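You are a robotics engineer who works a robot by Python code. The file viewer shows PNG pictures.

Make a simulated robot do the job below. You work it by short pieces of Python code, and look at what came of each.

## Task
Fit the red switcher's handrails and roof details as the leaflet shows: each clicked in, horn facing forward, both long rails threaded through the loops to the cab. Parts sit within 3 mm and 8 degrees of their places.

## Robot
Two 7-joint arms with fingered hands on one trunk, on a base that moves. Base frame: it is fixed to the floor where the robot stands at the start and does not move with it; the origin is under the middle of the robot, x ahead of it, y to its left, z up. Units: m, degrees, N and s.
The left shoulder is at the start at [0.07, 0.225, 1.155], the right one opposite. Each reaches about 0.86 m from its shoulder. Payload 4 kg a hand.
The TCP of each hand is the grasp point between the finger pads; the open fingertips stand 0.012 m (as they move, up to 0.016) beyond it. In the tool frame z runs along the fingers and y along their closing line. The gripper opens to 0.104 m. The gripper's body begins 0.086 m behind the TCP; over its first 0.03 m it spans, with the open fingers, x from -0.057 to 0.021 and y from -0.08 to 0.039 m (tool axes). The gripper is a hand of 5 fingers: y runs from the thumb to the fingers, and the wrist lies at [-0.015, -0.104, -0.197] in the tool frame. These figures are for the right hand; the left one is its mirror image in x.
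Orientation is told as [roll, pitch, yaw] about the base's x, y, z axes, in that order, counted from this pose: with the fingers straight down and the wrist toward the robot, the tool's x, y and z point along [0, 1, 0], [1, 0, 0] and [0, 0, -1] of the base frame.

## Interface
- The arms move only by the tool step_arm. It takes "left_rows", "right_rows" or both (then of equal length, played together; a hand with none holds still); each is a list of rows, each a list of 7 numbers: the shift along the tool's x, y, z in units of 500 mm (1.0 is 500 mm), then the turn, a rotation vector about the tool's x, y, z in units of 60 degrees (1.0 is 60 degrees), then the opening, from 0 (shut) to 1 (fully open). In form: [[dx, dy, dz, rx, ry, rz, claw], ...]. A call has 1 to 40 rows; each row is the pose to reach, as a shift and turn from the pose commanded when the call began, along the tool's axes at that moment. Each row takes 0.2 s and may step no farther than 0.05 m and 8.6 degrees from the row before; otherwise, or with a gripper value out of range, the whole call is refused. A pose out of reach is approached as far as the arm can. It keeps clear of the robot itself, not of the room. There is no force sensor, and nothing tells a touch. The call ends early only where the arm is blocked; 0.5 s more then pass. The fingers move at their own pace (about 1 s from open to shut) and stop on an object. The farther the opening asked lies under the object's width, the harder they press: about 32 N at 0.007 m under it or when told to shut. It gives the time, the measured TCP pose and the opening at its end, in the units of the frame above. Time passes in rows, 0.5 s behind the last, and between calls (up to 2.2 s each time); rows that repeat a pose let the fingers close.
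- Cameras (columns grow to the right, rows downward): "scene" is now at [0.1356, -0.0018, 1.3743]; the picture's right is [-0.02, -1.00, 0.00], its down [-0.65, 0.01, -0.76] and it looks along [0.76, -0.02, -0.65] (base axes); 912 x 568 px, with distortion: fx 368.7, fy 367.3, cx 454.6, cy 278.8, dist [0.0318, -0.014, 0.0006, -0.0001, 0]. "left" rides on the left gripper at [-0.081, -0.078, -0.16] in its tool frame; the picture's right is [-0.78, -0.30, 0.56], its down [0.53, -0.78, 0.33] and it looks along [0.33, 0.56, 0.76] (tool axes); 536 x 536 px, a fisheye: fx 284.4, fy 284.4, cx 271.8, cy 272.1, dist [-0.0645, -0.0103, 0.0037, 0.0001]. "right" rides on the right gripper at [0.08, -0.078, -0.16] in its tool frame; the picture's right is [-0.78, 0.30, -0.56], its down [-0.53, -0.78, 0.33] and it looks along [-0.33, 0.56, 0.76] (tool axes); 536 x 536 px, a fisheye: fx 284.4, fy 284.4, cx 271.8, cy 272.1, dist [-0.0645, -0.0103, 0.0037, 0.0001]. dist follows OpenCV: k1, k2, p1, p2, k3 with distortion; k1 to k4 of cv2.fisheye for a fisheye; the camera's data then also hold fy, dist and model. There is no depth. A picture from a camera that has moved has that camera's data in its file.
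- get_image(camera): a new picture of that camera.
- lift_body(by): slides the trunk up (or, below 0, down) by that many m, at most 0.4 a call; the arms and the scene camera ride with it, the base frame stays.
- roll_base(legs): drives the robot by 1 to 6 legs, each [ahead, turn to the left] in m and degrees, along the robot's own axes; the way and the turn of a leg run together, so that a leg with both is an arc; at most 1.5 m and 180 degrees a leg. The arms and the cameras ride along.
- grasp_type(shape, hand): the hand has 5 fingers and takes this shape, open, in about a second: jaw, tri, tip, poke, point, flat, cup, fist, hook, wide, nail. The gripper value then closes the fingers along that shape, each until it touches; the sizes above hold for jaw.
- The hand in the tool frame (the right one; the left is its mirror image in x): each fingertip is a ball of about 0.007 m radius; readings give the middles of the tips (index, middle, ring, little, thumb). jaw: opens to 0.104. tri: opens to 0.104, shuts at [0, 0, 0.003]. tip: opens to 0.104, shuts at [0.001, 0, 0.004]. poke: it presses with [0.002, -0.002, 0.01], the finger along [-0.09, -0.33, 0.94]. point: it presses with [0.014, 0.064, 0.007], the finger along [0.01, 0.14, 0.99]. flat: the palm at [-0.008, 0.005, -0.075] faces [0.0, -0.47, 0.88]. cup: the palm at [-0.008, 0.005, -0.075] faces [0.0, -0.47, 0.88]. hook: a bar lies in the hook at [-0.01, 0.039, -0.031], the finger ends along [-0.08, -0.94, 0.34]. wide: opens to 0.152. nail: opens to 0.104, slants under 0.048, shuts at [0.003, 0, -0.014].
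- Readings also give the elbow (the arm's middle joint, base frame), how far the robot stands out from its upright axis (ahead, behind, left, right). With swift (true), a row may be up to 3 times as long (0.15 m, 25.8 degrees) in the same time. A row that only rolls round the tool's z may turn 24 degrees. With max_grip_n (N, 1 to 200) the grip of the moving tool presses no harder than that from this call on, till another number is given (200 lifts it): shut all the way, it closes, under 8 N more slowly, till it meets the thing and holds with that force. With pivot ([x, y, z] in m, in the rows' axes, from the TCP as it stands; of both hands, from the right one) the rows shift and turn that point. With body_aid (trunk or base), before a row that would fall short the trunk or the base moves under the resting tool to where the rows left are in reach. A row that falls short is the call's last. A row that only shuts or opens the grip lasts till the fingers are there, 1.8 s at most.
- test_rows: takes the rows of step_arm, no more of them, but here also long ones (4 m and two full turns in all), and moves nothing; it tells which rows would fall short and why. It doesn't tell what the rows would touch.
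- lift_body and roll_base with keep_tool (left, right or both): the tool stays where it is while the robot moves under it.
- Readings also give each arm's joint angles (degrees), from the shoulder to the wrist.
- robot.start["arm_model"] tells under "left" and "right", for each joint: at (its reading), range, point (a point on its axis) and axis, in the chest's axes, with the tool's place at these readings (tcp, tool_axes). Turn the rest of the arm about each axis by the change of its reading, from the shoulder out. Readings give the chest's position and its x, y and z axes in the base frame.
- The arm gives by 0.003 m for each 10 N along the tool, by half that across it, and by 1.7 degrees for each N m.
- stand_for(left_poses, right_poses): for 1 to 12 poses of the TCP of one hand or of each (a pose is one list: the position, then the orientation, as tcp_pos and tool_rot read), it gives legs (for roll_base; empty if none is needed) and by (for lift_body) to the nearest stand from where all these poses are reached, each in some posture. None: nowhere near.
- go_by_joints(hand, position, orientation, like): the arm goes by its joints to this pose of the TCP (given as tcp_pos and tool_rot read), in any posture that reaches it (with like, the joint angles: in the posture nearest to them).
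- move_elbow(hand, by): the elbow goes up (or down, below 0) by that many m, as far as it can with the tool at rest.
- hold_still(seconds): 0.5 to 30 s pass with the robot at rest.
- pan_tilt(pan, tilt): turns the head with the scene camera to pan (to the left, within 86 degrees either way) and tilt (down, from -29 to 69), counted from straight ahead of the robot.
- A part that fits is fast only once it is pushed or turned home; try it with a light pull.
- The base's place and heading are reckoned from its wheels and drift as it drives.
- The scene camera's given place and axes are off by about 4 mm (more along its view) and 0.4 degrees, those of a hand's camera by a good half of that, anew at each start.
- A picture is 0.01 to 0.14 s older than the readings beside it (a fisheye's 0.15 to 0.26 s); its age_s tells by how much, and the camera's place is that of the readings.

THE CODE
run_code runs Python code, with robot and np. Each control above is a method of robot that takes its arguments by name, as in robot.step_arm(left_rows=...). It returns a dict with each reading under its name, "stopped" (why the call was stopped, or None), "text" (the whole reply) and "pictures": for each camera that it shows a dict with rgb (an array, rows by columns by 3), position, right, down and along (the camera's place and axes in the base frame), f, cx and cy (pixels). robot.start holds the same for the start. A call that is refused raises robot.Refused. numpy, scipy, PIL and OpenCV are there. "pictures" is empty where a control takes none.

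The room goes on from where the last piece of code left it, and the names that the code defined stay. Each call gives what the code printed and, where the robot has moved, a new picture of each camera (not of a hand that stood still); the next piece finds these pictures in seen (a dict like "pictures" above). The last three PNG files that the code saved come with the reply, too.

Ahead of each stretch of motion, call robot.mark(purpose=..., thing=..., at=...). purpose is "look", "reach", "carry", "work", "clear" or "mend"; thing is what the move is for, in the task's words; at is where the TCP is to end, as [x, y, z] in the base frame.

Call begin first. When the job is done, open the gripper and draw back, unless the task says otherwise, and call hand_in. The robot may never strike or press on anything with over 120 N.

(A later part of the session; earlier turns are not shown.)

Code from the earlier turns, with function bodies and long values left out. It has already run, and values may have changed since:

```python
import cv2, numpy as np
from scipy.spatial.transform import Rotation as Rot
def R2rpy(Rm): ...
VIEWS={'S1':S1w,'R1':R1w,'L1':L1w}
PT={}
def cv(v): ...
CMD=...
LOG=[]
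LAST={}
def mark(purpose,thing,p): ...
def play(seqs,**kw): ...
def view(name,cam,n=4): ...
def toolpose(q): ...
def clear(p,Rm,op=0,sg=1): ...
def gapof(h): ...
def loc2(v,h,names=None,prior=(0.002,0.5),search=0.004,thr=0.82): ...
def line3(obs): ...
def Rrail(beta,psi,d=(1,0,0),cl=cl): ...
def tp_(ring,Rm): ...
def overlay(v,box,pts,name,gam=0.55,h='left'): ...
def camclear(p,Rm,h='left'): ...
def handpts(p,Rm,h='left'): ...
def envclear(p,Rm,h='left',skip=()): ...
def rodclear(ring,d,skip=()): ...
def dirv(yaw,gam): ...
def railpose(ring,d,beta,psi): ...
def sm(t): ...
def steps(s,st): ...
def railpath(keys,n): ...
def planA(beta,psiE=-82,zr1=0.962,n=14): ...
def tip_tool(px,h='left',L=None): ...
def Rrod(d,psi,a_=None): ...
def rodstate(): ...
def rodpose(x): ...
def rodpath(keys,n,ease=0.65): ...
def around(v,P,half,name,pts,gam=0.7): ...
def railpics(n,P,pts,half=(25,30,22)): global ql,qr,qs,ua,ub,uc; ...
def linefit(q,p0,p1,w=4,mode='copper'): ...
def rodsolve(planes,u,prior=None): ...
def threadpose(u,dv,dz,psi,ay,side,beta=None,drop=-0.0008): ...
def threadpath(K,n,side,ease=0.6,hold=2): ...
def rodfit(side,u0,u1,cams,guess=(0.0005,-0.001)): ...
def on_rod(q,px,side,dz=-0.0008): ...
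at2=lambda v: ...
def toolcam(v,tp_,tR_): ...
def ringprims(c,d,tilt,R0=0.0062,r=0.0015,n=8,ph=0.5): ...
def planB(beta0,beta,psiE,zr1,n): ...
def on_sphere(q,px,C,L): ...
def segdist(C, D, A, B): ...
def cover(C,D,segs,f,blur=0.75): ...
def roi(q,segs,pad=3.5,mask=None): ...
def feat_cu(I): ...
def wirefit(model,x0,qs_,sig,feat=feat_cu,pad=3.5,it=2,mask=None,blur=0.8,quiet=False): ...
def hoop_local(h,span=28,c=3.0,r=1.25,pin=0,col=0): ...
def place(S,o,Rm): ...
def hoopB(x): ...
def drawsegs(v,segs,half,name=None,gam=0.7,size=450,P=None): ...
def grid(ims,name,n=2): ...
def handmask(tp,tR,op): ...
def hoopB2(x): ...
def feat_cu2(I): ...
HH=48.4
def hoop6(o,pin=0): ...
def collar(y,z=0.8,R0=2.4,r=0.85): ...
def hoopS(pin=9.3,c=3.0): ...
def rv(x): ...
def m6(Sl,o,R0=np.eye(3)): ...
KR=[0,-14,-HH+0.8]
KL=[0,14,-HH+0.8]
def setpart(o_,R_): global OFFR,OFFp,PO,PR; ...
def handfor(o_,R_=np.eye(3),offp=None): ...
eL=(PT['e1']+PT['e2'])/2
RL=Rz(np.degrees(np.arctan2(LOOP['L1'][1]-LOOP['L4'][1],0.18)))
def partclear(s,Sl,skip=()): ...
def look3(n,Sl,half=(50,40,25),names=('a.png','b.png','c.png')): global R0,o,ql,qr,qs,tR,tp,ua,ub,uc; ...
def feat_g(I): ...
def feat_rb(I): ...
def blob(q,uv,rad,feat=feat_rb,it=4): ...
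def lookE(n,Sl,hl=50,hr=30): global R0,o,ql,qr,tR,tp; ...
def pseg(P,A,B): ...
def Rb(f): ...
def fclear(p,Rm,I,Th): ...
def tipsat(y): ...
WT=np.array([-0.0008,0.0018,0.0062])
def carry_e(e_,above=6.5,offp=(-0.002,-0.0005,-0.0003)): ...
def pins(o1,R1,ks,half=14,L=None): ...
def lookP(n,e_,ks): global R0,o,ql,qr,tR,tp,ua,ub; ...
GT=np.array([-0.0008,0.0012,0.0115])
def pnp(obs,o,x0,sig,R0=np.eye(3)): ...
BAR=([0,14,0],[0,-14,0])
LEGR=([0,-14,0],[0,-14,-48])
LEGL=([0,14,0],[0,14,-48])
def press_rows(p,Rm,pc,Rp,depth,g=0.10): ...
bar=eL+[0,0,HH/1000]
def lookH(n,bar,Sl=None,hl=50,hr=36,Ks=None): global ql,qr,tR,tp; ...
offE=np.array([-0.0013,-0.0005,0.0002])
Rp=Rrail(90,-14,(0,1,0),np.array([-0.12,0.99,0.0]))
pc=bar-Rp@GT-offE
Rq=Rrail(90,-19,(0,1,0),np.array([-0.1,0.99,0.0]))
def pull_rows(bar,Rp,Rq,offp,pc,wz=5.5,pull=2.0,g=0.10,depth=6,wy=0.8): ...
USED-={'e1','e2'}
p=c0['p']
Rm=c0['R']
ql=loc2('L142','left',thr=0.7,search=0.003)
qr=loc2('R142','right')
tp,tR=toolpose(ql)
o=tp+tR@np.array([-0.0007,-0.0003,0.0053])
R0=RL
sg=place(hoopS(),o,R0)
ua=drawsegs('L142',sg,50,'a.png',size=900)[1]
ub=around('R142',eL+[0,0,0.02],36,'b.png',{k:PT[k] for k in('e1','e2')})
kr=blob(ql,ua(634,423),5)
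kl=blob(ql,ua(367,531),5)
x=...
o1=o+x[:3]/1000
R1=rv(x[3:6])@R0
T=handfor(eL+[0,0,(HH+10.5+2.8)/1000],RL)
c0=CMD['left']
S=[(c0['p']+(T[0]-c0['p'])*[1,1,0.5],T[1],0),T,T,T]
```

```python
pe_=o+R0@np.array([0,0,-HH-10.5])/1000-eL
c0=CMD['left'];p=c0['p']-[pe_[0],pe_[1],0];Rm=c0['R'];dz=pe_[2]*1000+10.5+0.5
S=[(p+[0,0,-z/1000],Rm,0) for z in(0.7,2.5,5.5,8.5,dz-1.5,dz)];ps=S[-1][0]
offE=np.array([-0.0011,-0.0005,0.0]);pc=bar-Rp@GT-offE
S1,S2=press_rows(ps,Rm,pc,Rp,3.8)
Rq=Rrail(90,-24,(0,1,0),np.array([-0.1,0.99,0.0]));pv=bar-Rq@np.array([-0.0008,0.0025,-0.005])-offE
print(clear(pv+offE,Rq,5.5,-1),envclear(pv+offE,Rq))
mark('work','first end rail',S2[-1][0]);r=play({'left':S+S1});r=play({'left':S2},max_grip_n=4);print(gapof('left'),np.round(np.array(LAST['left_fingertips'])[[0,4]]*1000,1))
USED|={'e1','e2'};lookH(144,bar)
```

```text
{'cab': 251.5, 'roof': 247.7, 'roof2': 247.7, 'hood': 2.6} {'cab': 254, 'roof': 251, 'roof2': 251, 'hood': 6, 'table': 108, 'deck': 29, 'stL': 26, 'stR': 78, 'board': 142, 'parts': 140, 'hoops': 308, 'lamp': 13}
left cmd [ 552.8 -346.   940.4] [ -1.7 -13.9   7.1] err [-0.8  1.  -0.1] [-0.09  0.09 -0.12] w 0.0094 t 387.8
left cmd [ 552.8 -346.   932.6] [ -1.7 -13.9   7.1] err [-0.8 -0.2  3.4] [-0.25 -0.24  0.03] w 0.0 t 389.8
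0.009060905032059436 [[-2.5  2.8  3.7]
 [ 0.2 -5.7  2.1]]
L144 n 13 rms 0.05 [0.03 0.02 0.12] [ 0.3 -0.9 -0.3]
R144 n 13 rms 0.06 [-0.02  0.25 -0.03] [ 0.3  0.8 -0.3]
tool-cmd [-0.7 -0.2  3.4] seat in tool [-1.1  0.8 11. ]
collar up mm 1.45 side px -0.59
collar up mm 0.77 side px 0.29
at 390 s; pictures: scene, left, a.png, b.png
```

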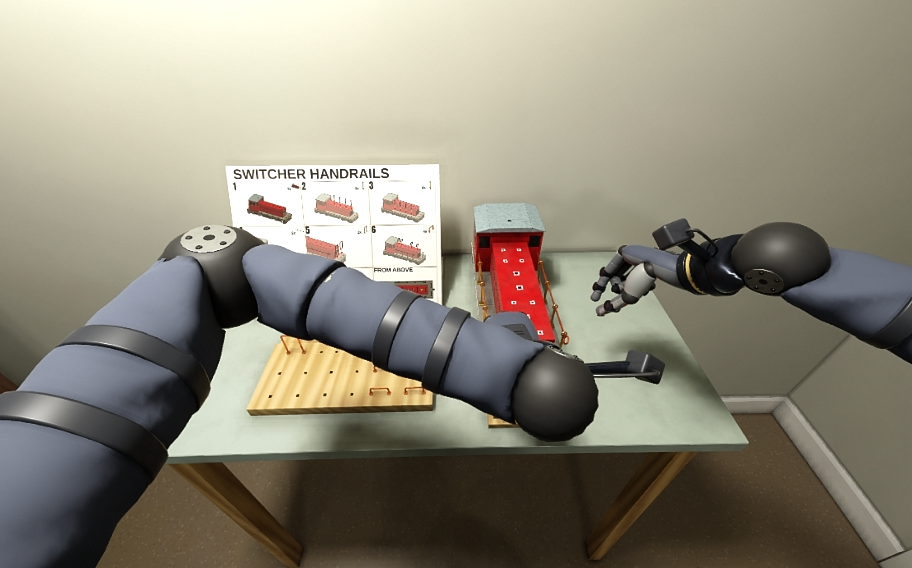

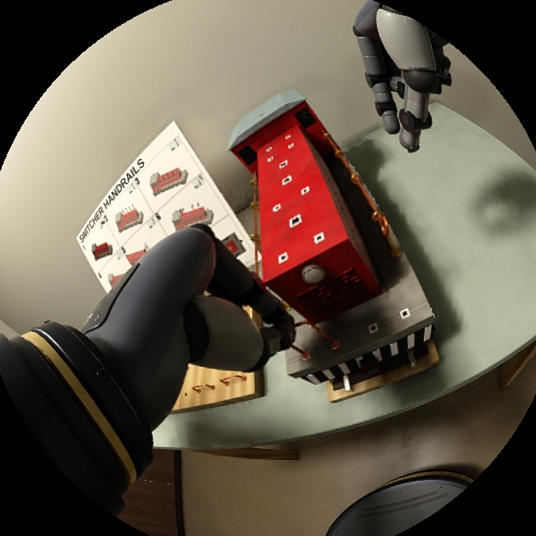

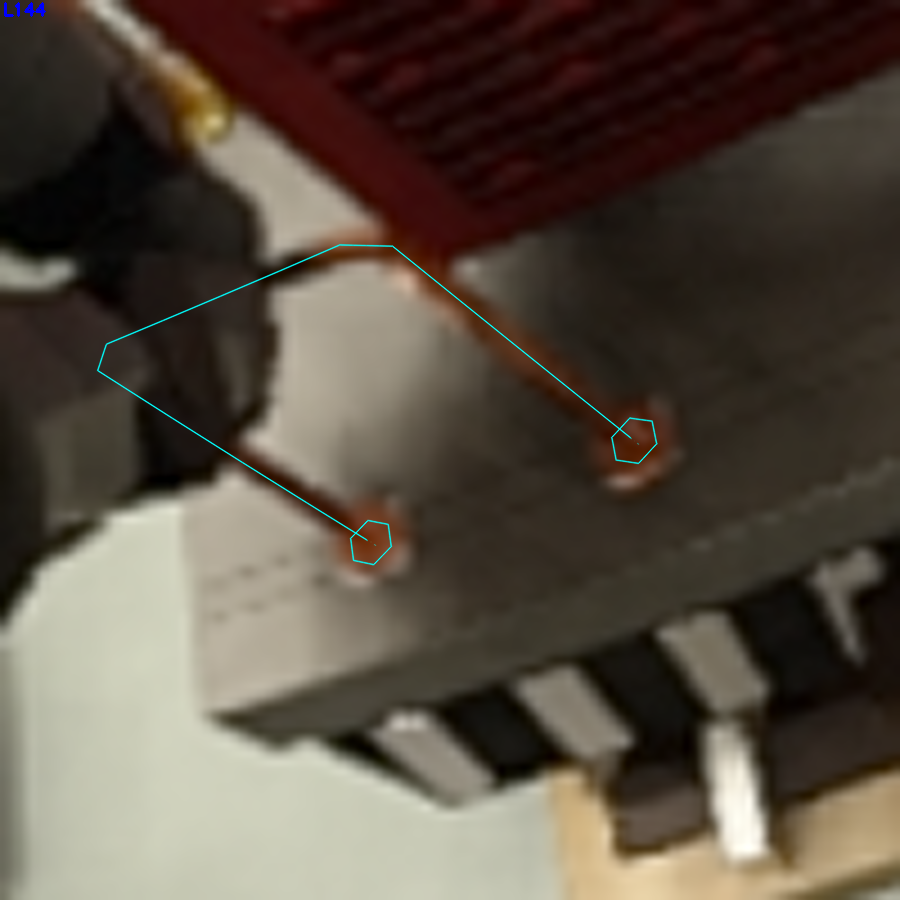

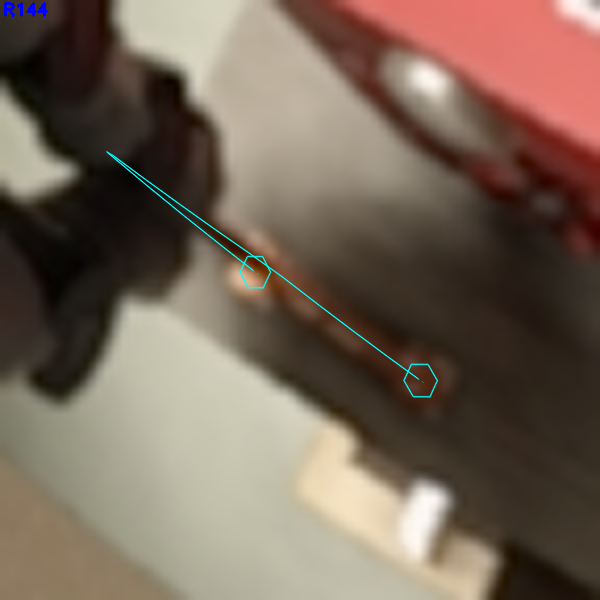

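```python
Rq=Rrail(90,-27,(0,1,0),np.array([-0.12,0.99,0.0]))
def tool_at(bar,Rm,y,z,offp): return bar-Rm@np.array([-0.0008,y/1000,z/1000])-offp
def Rint(A,B,f): return A@Rot.from_rotvec(f*Rot.from_matrix(A.T@B).as_rotvec()).as_matrix()
def cradle_rows(bar,Rp,Rq,offp,pc,g=0.10):
    up=pc+[0,0,0.002];R1_,R2_=Rint(Rp,Rq,0.4),Rint(Rp,Rq,0.8);pv=tool_at(bar,Rq,2.0,-4.5,offp)
    return [(pc,Rp,0),(up,Rp,g),(tool_at(bar,R1_,1,11,offp),R1_,g),(tool_at(bar,R2_,1.2,5,offp),R2_,g),(tool_at(bar,Rq,1.6,-1,offp),Rq,g),(pv,Rq,g),(pv,Rq,0),(pv,Rq,0)],pv
S,pv=cradle_rows(bar,Rp,Rq,offE,pc)
S+=[(tool_at(bar,Rq,1.0,-2.5,offE),Rq,0)]*3
r=play({'left':S},max_grip_n=4);print(gapof('left'),np.round(np.array(LAST['left_fingertips'])[[0,4]]*1000,1));lookH(145,bar)
```

```text
left cmd [ 557.  -346.   922.9] [ -3.5 -26.8   7.7] err [-1.5  0.4 -0.3] [-0.23  0.36 -0.02] w 0.0 t 393.0
0.01070467187726929 [[-2.5  2.8  3.7]
 [ 0.4 -7.5  3.4]]
L145 n 11 rms 0.12 [-0.08  0.14  0.06] [0.2 0.6 0.7]
R145 n 12 rms 0.05 [ 0.03  0.21 -0.04] [ 0.5 -0.6 -0.9]
tool-cmd [-0.7 -0.8 -0.8] seat in tool [-0.6  1.1 -3.4]
collar up mm 2.16 side px -0.16
collar up mm 2.99 side px 0.06
at 393 s; pictures: scene, left, a.png, b.png
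```

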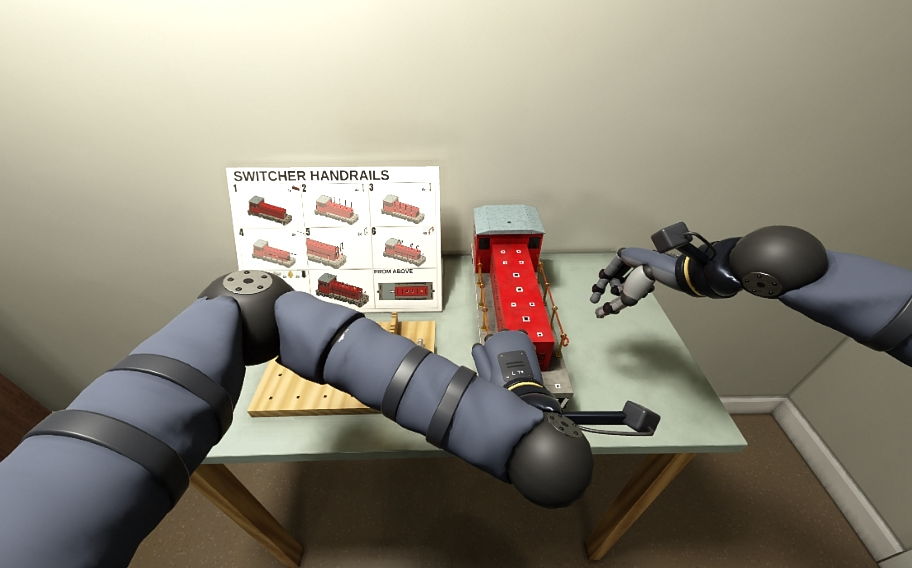

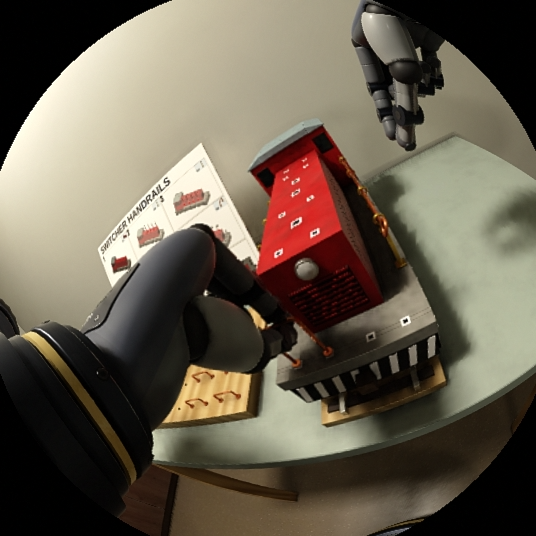

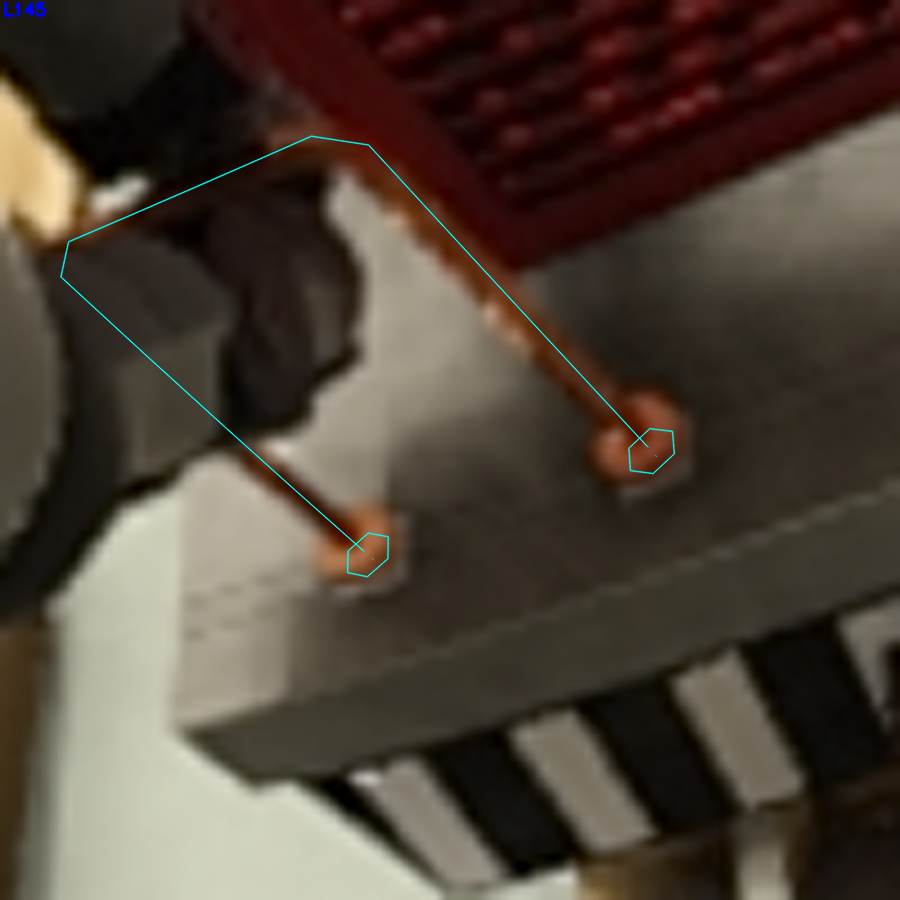

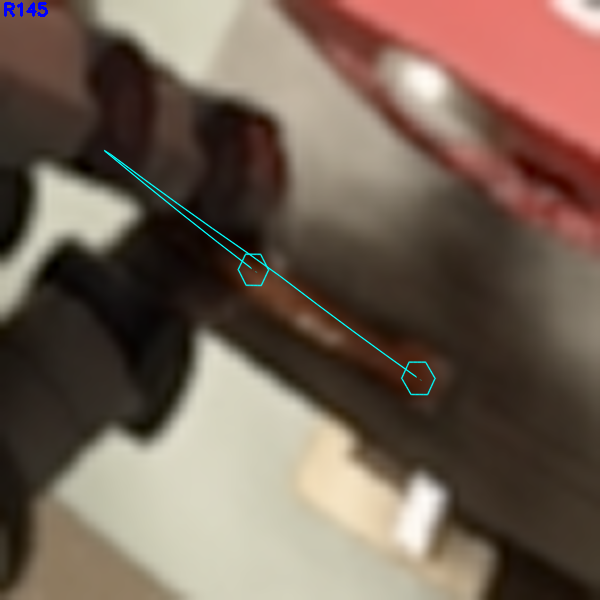

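```python
from PIL import Image
qs=view('S146','scene',6)
Image.fromarray(np.clip(qs['rgb'],0,255).astype(np.uint8)).resize((1824,1136),Image.LANCZOS).save('a.png')
q=VIEWS['L145'];Image.fromarray(np.clip(q['rgb'],0,255).astype(np.uint8)).resize((1072,1072),Image.LANCZOS).save('b.png')
q=VIEWS['R145'];Image.fromarray(np.clip(q['rgb'],0,255).astype(np.uint8)).resize((1072,1072),Image.LANCZOS).save('c.png')
```

```text
at 393 s; pictures: a.png, b.png, c.png
```

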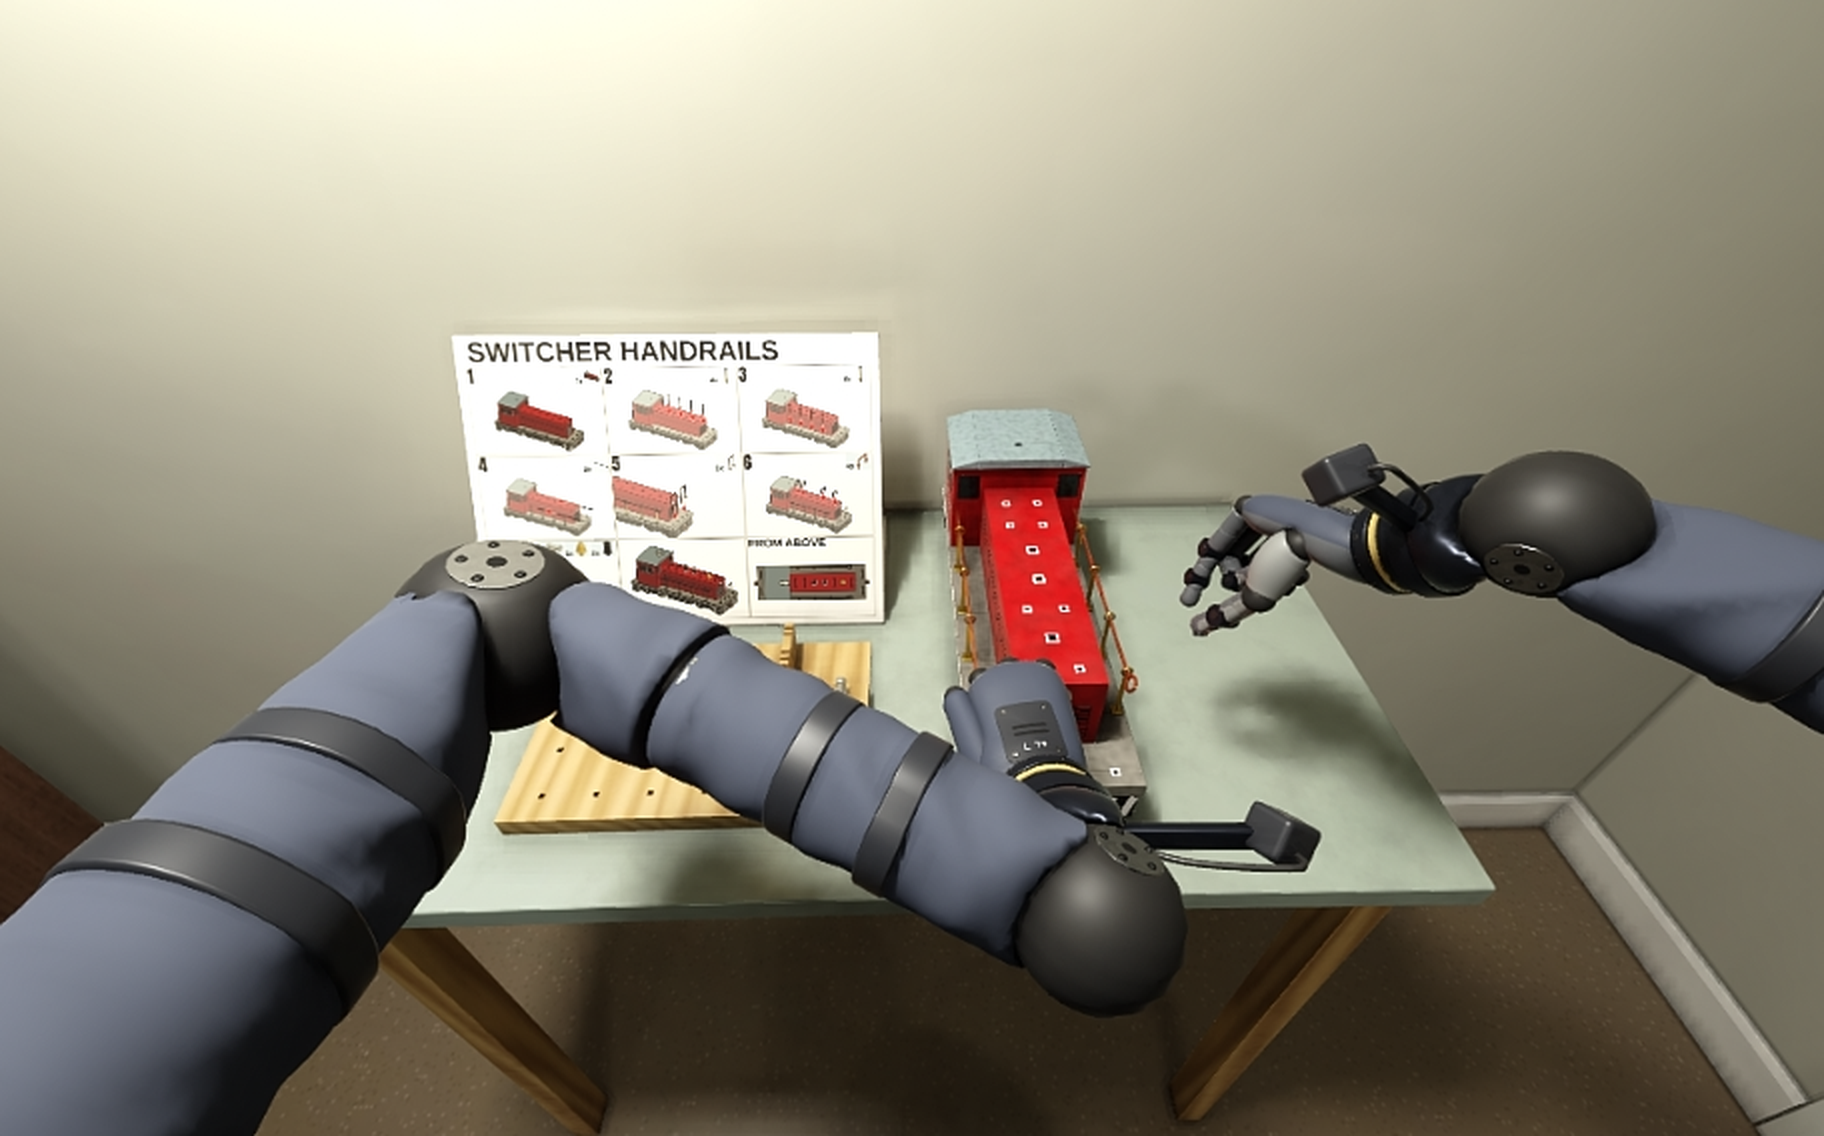

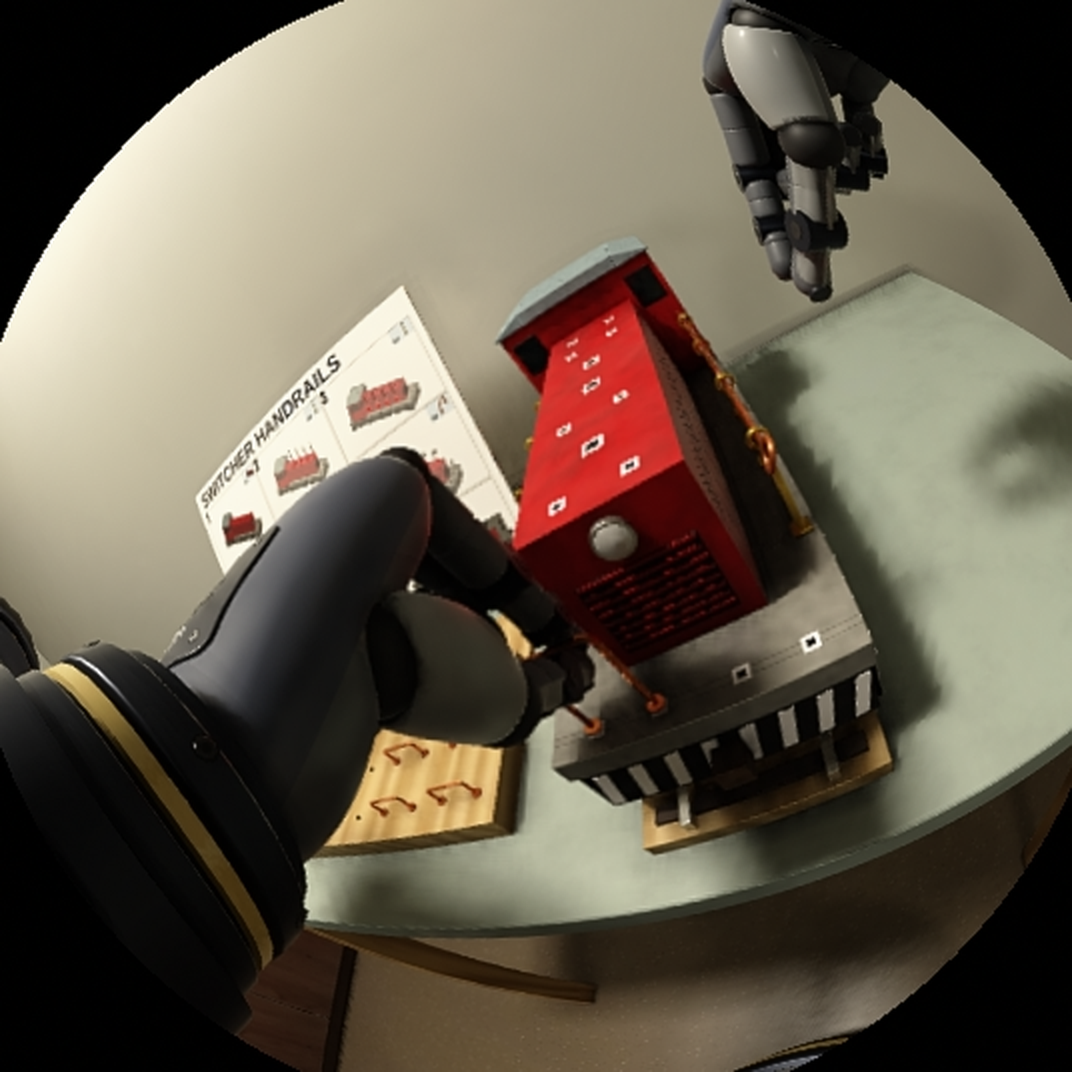

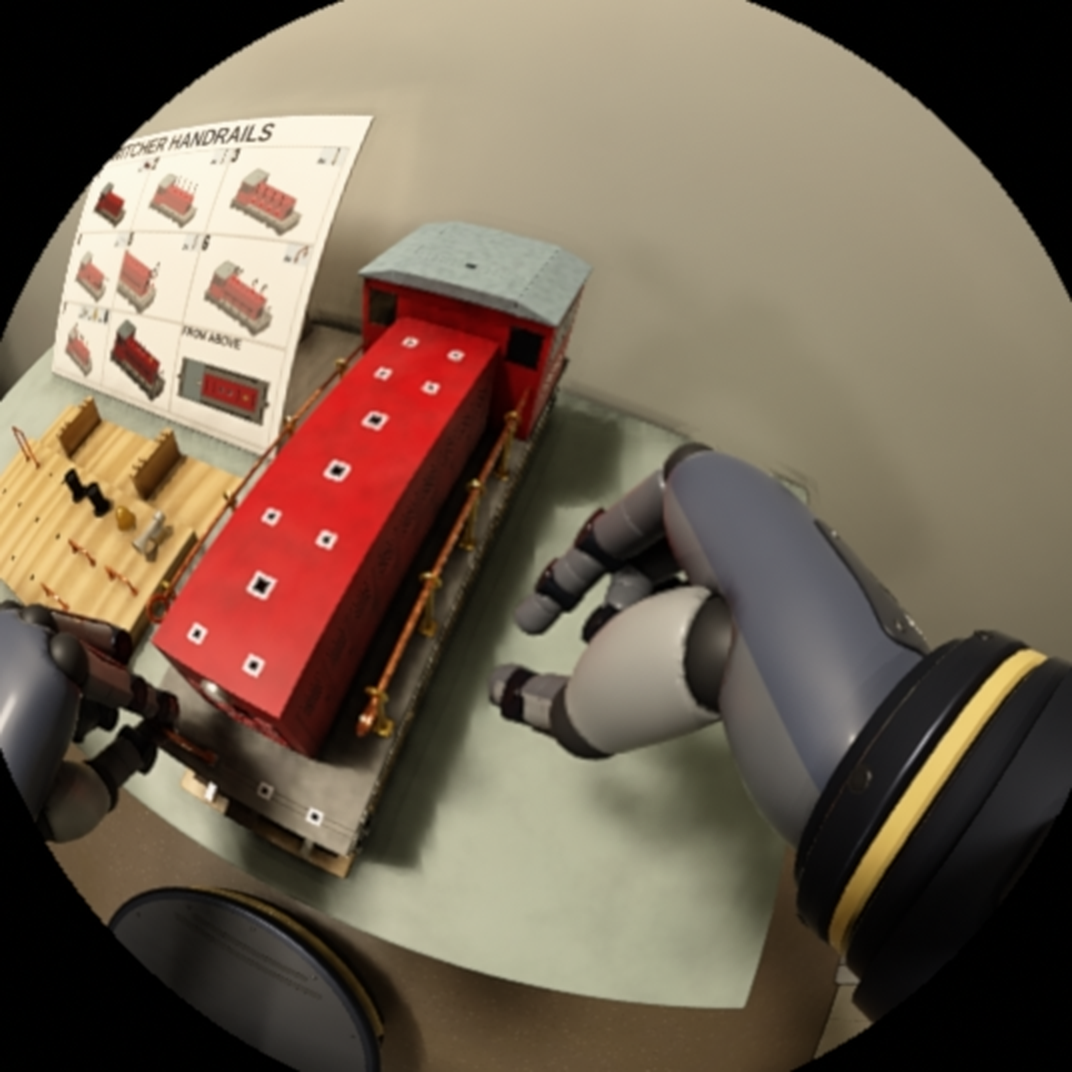

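```python
print(VIEWS['R10'].keys())
for k in VIEWS:
    q=VIEWS[k]
    if k[0] in 'RL' and 'cmd' in q:
        n=int(''.join(c for c in k if c.isdigit()))
        if n<=60:
            c=q['cmd'];print(k,(c['p']*1000).round(1),np.round(R2rpy(c['R']),0),c['g'])
```

```text
dict_keys(['position', 'right', 'down', 'along', 'f', 'cx', 'cy', 'fy', 'dist', 'model', 'age_s', 'rgb', 'f32', 'cam', 'diff', 'pd', 'cmd'])
R2 [ 600. -330. 1070.] [0. 0. 0.] 0.25
L2 [ 639.4   27.7 1150.5] [0. 0. 0.] 1.0
R3 [584. -94. 892.] [15.  0.  0.] 0.1
L3 [ 639.4   27.7 1150.5] [0. 0. 0.] 1.0
R4 [583.2 -94.6 859.7] [10. -4.  0.] 0.21
L4 [ 639.4   27.7 1150.5] [0. 0. 0.] 1.0
R5 [583.2 -95.  859.7] [10. -4.  0.] 0.0
R6 [583.2 -95.  859.7] [10. -4.  0.] 0.21
R7 [584.7 -96.2 871.2] [10. -4.  0.] 0.0
R8 [584.4 -96.  875.2] [ 10.  -4. -20.] 0.0
R9 [584.6 -96.1 875.2] [10. -4. -6.] 0.08
R10 [584.  -95.9 871.7] [10. -4. -6.] 0.0
R11 [583.  -95.9 896.7] [10. -4. -6.] 0.0
L11 [ 639.4   27.7 1150.5] [0. 0. 0.] 1.0
R12 [ 612.1 -439.1  947.8] [10. -4. -6.] 0.0
R13 [ 610.9 -440.2  937.3] [10. -4. -6.] 0
R14 [ 611.2 -440.   931.1] [10. -4. -6.] 0.0
R15 [ 611.7 -440.   928.1] [10. -4. -6.] 0.0
R16 [ 612.2 -440.   925.9] [10. -4. -6.] 0.0
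R17 [ 612.2 -440.   933.2] [10. -4. -6.] 0.0
R18 [ 612.2 -440.   961. ] [10. -4. -6.] 0.16
R19 [583.4 -50.4 871.4] [10. -3. -6.] 0.16
R20 [582.7 -50.8 869.8] [10. -3. -6.] 0.0
R21 [ 676.  -439.1  945.1] [10. -3. -6.] 0
R22 [ 672.  -440.9  935.3] [10. -3. -6.] 0
R23 [ 672.  -440.9  935.3] [10. -3. -6.] 0
R24 [ 672.9 -440.3  933.1] [10. -3. -6.] 0
R25 [628.2 -50.6 871.9] [10. -3. -6.] 0.15
R26 [629.  -51.8 870.8] [10. -3. -6.] 0.0
R27 [ 731.4 -440.   944.3] [10. -3. -6.] 0
R28 [ 729.2 -441.   933.7] [10. -3. -6.] 0
R29 [ 731.3 -440.5  932.7] [10. -3. -6.] 0
R30 [628.5 -96.7 870.7] [24. -3. -7.] 0.15
R31 [628.3 -96.7 868.3] [24. -3. -7.] 0.0
R32 [ 788.8 -440.7  943.8] [24. -3. -7.] 0
R33 [ 792.8 -442.6  933.8] [24. -3. -7.] 0
R34 [ 792.9 -441.4  931.7] [24. -3. -3.] 0
L35 [583.3  43.4 895.4] [-10.  -3.   6.] 0.15
L36 [584.2  43.4 870.1] [-10.  -3.   6.] 0.15
L37 [583.6  43.4 870. ] [-10.  -3.   6.] 0.0
L38 [ 611.7 -316.9  944.3] [-10.  -3.   6.] 0
L39 [ 612.4 -315.6  931.5] [-10.  -3.   2.] 0
L40 [ 612.9 -316.4  929.3] [-10.  -3.   3.] 0
L41 [ 612.9 -316.4  930.8] [-10.  -3.   3.] 0
L42 [ 612.9 -316.4  956.8] [-10.  -3.   3.] 0.15
L43 [583.7  -1.6 870.4] [-10.  -3.   4.] 0.15
L44 [583.2  -2.3 871.5] [-10.  -3.   4.] 0.0
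L45 [ 671.7 -316.8  945. ] [-10.  -3.   4.] 0
L46 [ 671.4 -318.3  934.5] [-10.  -3.   5.] 0
L47 [ 674.4 -317.8  932. ] [-10.  -3.   5.] 0
L48 [ 674.9 -317.8  933.7] [-10.  -3.   5.] 0
L49 [628.4  -2.6 871.5] [-10.  -2.   5.] 0.15
L50 [628.6  -2.6 870.5] [-10.  -2.   5.] 0.0
L51 [ 734.6 -316.8  946. ] [-10.  -2.   5.] 0
L52 [ 735.8 -317.1  932.6] [-10.  -2.   7.] 0
L53 [ 735.8 -317.1  933.1] [-10.  -2.   7.] 0
L54 [628.3  43.5 870.3] [-24.  -3.   5.] 0.15
L55 [628.5  42.9 868.6] [-24.  -3.   5.] 0.0
L56 [ 789.4 -316.5  944.7] [-24.  -3.   5.] 0
L57 [ 793.8 -317.1  933.2] [-24.  -3.   5.] 0
L58 [ 792.6 -316.6  937.7] [-24.  -3.   5.] 0
L59 [ 792.6 -316.6  937.7] [-24.  -3.   5.] 0
L60 [ 793.6 -328.6  936.3] [-16. -14.   6.] 0.12
at 393 s; pictures: none, as the robot has not moved
```

```python
ims=[]
for v in ['R13','R14','R15','R16','R17','R18']:
    q=cv(v);P=PT['R4']
    im,_=drawsegs(v,[(P+[-0.004,0,0],P+[0.004,0,0],0),(P+[0,-0.004,0],P+[0,0.004,0],0)],18,size=480,P=P+[0,0,0.004]);ims.append(im)
    tp_,tR_=toolpose(q);print(v,((tp_-VIEWS[v]['cmd']['p'])*1000).round(1))
Image.fromarray(np.vstack([np.hstack(ims[:3]),np.hstack(ims[3:])])).save('a.png')
ims=[]
for v in ['L137','L138','L139','L140','L141','L142','L143','L144','L145']:
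    q=cv(v);P=eL
    im,_=drawsegs(v,[(PT[k]+d,PT[k]-d,0) for k in('e1','e2') for d in(np.array([0.006,0,0]),np.array([0,0.006,0]))],30,size=540,P=P+[0,0,0.004]);ims.append(im)
    tp_,tR_=toolpose(q);print(v,(VIEWS[v]['cmd']['p']*1000).round(1),((tp_-VIEWS[v]['cmd']['p'])*1000).round(1))
Image.fromarray(np.vstack([np.hstack(ims[:3]),np.hstack(ims[3:6]),np.hstack(ims[6:])])).save('b.png')
```

```text
R13 [ 0.3  0.1 -0.3]
R14 [-0.4  0.7 -0.8]
R15 [-0.2  0.5  0.5]
R16 [-0.5  0.6  2. ]
R17 [-0.2  0.5 -3. ]
R18 [ 0.2 -0.6 -2.3]
L137 [ 554.6 -345.3  944.1] [-1.2 -0.2 -0. ]
L138 [ 555.1 -346.9  931.1] [-1.1 -0.8  0.1]
L139 [ 555.1 -346.9  926.9] [-0.8  0.4  0.5]
L140 [ 553.  -346.   929.6] [-1.  -0.8  6. ]
L141 [ 554.4 -346.   932.5] [-0.9 -0.5 -0.4]
L142 [ 554.4 -346.   946.5] [-0.8 -0.6  0.4]
L143 [ 554.7 -344.8  944.4] [-1.1 -0.4 -0.6]
L144 [ 552.8 -346.   932.6] [-0.7 -0.2  3.4]
L145 [ 557.  -346.   922.9] [-0.7 -0.8 -0.8]
at 393 s; pictures: a.png, b.png
```

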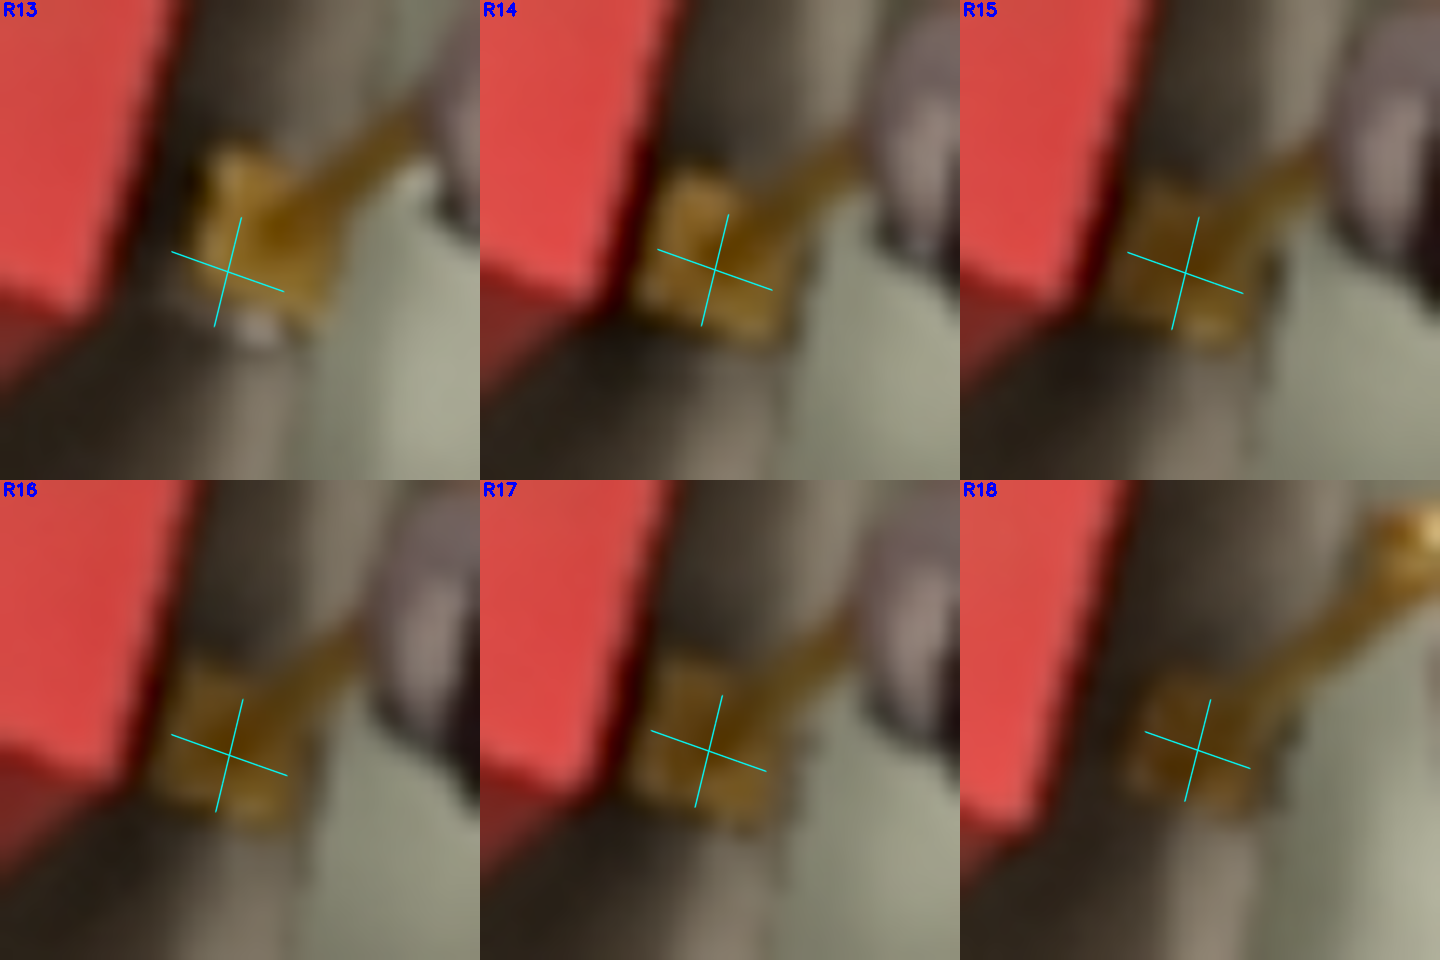

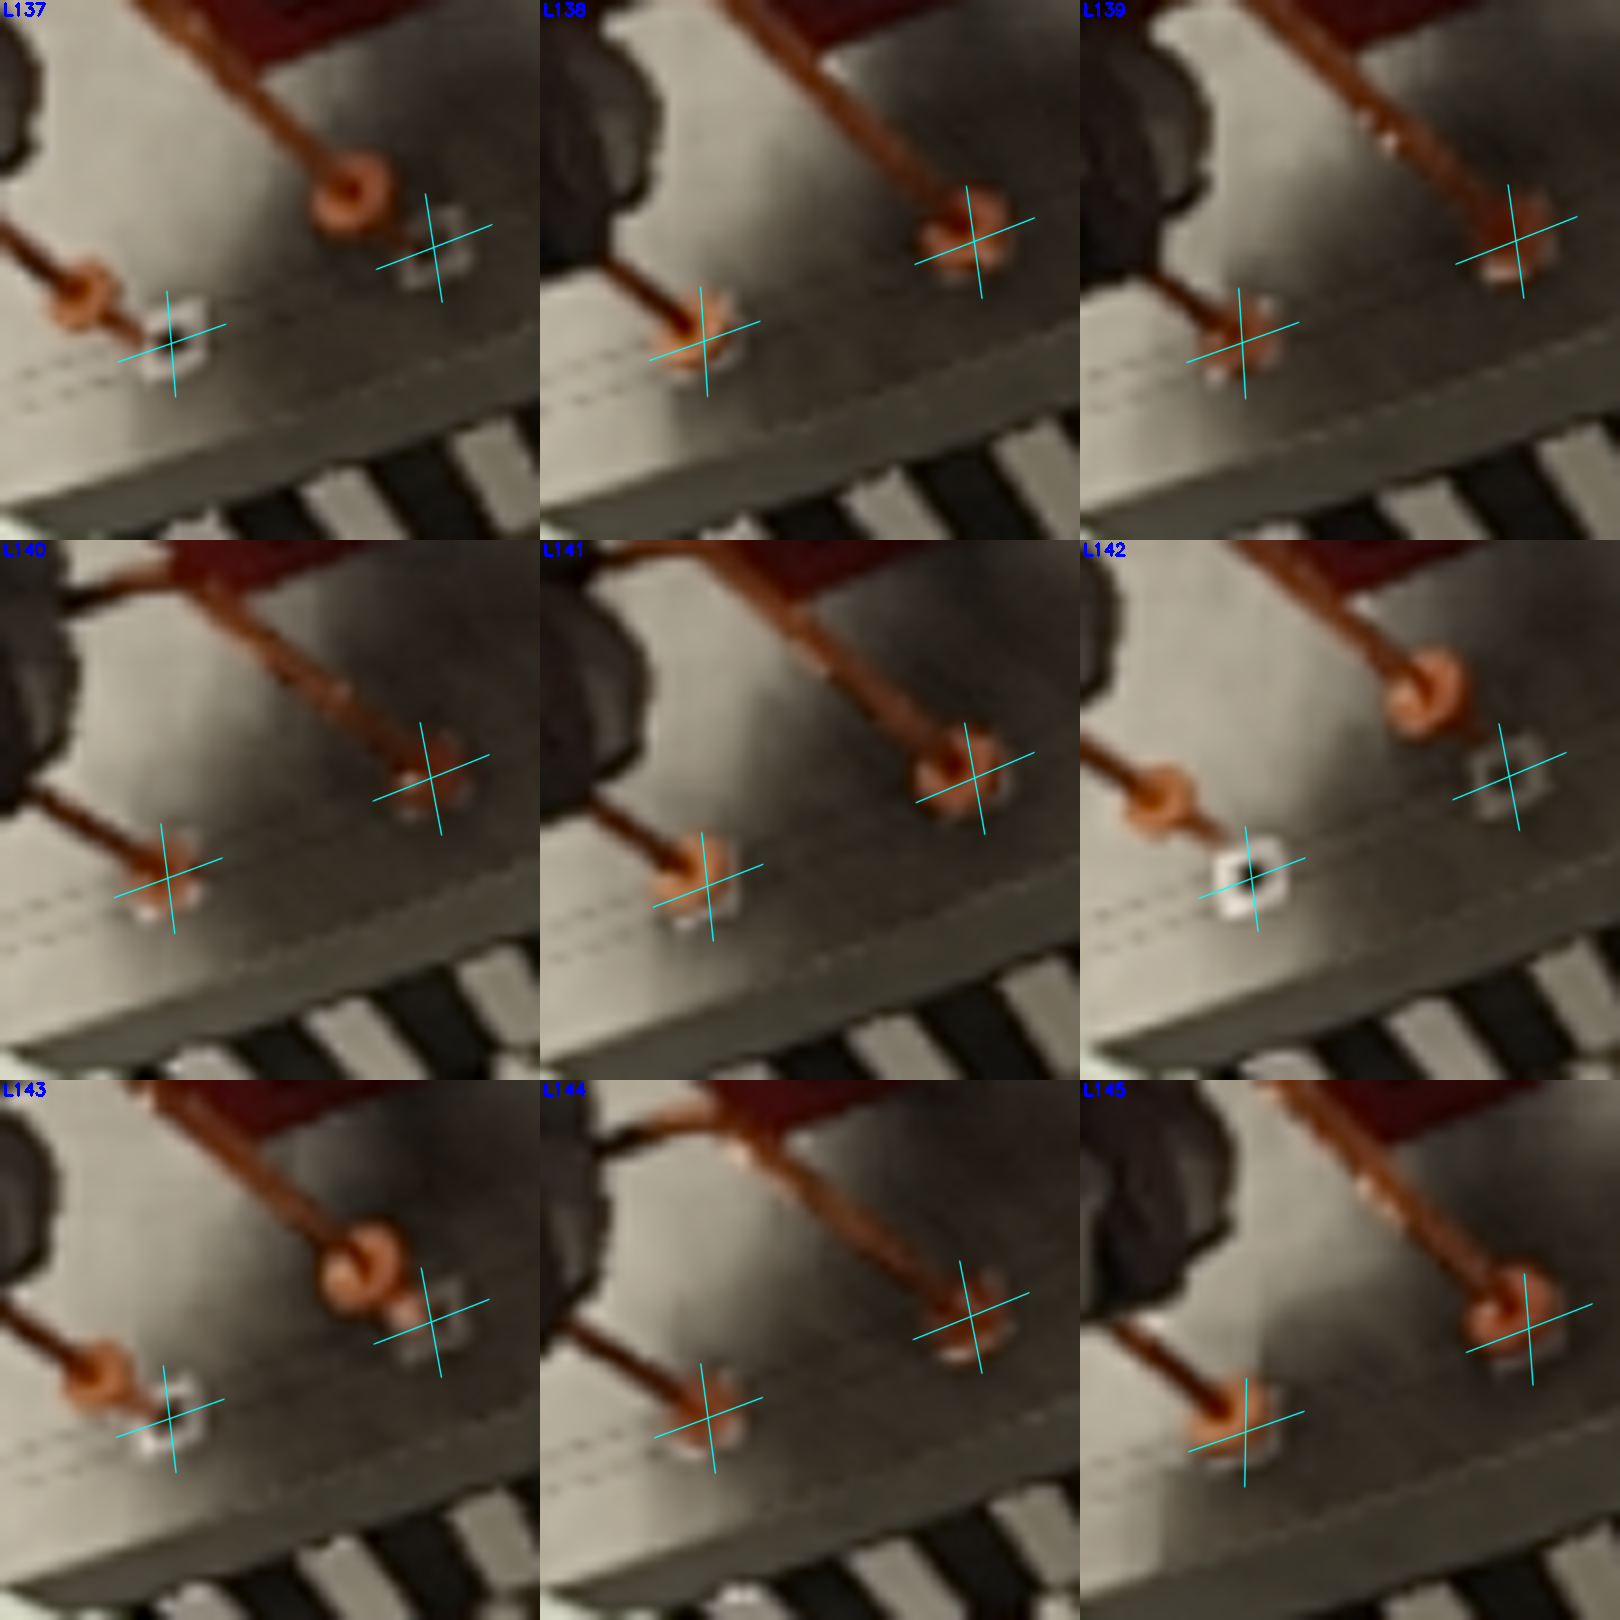

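```python
print('Rq',R2rpy(Rq),'Rp',R2rpy(Rp),'offE',offE,'GT',GT,'WT',WT,'KL',KL,'KR',KR)
for dv in(-0.010,0,0.010):
    pc=bar+[0,dv,0]-Rp@np.array([-0.0008,0.0012,0.0115])
    print(dv,(pc*1000).round(1),envclear(pc,Rp),clear(pc,Rp,0,-1))
```

```text
Rq [ -3.4989 -26.7892   7.7256] Rp [ -1.7137 -13.8968   7.101 ] offE [-0.0011 -0.0005  0.    ] GT [-0.0008  0.0012  0.0115] WT [-0.0008  0.0018  0.0062] KL [0, 14, -47.6] KR [0, -14, -47.6]
-0.01 [ 551.7 -356.5  936.4] {'cab': 251, 'roof': 247, 'roof2': 247, 'hood': 7, 'table': 125, 'deck': 46, 'stL': 36, 'stR': 71, 'board': 161, 'parts': 157, 'hoops': 320, 'lamp': 6} {'cab': 251.1, 'roof': 246.9, 'roof2': 246.9, 'hood': 7.1}
0 [ 551.7 -346.5  936.4] {'cab': 251, 'roof': 247, 'roof2': 247, 'hood': 7, 'table': 125, 'deck': 46, 'stL': 30, 'stR': 80, 'board': 154, 'parts': 149, 'hoops': 311, 'lamp': 15} {'cab': 251.1, 'roof': 246.9, 'roof2': 246.9, 'hood': 7.1}
0.01 [ 551.7 -336.5  936.4] {'cab': 251, 'roof': 247, 'roof2': 247, 'hood': 9, 'table': 125, 'deck': 46, 'stL': 26, 'stR': 90, 'board': 147, 'parts': 141, 'hoops': 302, 'lamp': 24} {'cab': 251.1, 'roof': 246.9, 'roof2': 246.9, 'hood': 8.6}
at 393 s; pictures: none, as the robot has not moved
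```

```python
ims=[drawsegs(v,[],h,size=750,P=bar+[0.01,0,0.015],gam=0.55)[0] for v,h in(('L140',110),('R140',80),('L144',110),('R144',80))]
Image.fromarray(np.vstack([np.hstack(ims[:2]),np.hstack(ims[2:])])).save('a.png')
for e in LOG[-24:]:
    h,cp,cR,p,Rm,j,t=e;print(h,t,(cp*1000).round(1),((p-cp)*1000).round(1),np.degrees(Rot.from_matrix(Rm@cR.T).as_rotvec()).round(2))
```

```text
left 342.7 [ 554.  -407.8  933.6] [-1.4  0.4 -0.1] [0.05 0.16 0.09]
left 345.5 [ 553.4 -407.9  935.2] [ 0.1 -0.3 -1.6] [ 0.27 -0.   -0.18]
left 347.8 [ 553.5 -408.   928. ] [-1.3 -1.   7.5] [-0.3  -0.45  0.17]
left 351.3 [ 554.1 -408.1  933.7] [-0.5  0.7 -0.6] [ 0.05  0.05 -0.15]
left 352.6 [ 554.1 -408.1  949.7] [-1.1 -0.6 -0.7] [ 0.15  0.06 -0.12]
left 353.7 [ 554.2 -408.1  943.3] [-0.7 -0.6  1.4] [-0.06 -0.26 -0.29]
left 355.8 [ 553.5 -408.   927.6] [-0.3 -0.8  0.6] [-0.06 -0.26 -0.29]
left 356.7 [ 553.5 -408.   930.9] [-0.9 -0.6 -0.7] [-0.07 -0.16 -0.29]
left 359.0 [ 553.1 -407.8  940.3] [ 0.9 -0.5 -1.1] [-0.04 -0.03  0.04]
left 361.1 [ 553.1 -407.8  931.3] [-0.8  0.1  4.2] [-0.31 -0.35  0.07]
left 363.2 [ 553.5 -407.9  930.6] [-0.2 -0.   1.1] [-0.06  0.25 -0.38]
left 365.4 [ 553.5 -407.9  931.9] [-0.1 -0.3 -1.3] [-0.06  0.25 -0.38]
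left 367.7 [ 555.  -346.6  947.7] [-1.1 -2.7  0.5] [-0.09 -0.26 -0.26]
left 368.8 [ 554.6 -345.3  944.1] [-0.1 -0.2 -0.5] [ 0.14  0.06 -0.21]
left 370.7 [ 555.1 -346.9  931.1] [-0.4  0.1  0.7] [ 0.13  0.16 -0.31]
left 371.8 [ 555.1 -346.9  926.9] [-0.2  1.3  0.2] [ 0.13  0.16 -0.31]
left 374.3 [ 553.  -346.   940.2] [-0.9 -0.6  0.2] [0.  0.1 0.2]
left 376.2 [ 553.  -346.   929.6] [ 0.  -0.3  5.9] [-0.33 -0.35  0.31]
left 380.3 [ 554.4 -346.   932.5] [-1.2 -0.5 -0.1] [ 0.25  0.13 -0.08]
left 382.8 [ 554.4 -346.   946.5] [-0.1 -0.1 -1.9] [ 0.26  0.03 -0.08]
left 383.7 [ 554.7 -344.8  944.4] [-1.1 -1.1 -0.9] [0.03 0.1  0.02]
left 387.8 [ 552.8 -346.   940.4] [-0.8  1.  -0.1] [-0.09  0.09 -0.12]
left 389.8 [ 552.8 -346.   932.6] [-0.8 -0.2  3.4] [-0.25 -0.24  0.03]
left 393.0 [ 557.  -346.   922.9] [-1.5  0.4 -0.3] [-0.23  0.36 -0.02]
at 393 s; pictures: a.png
```

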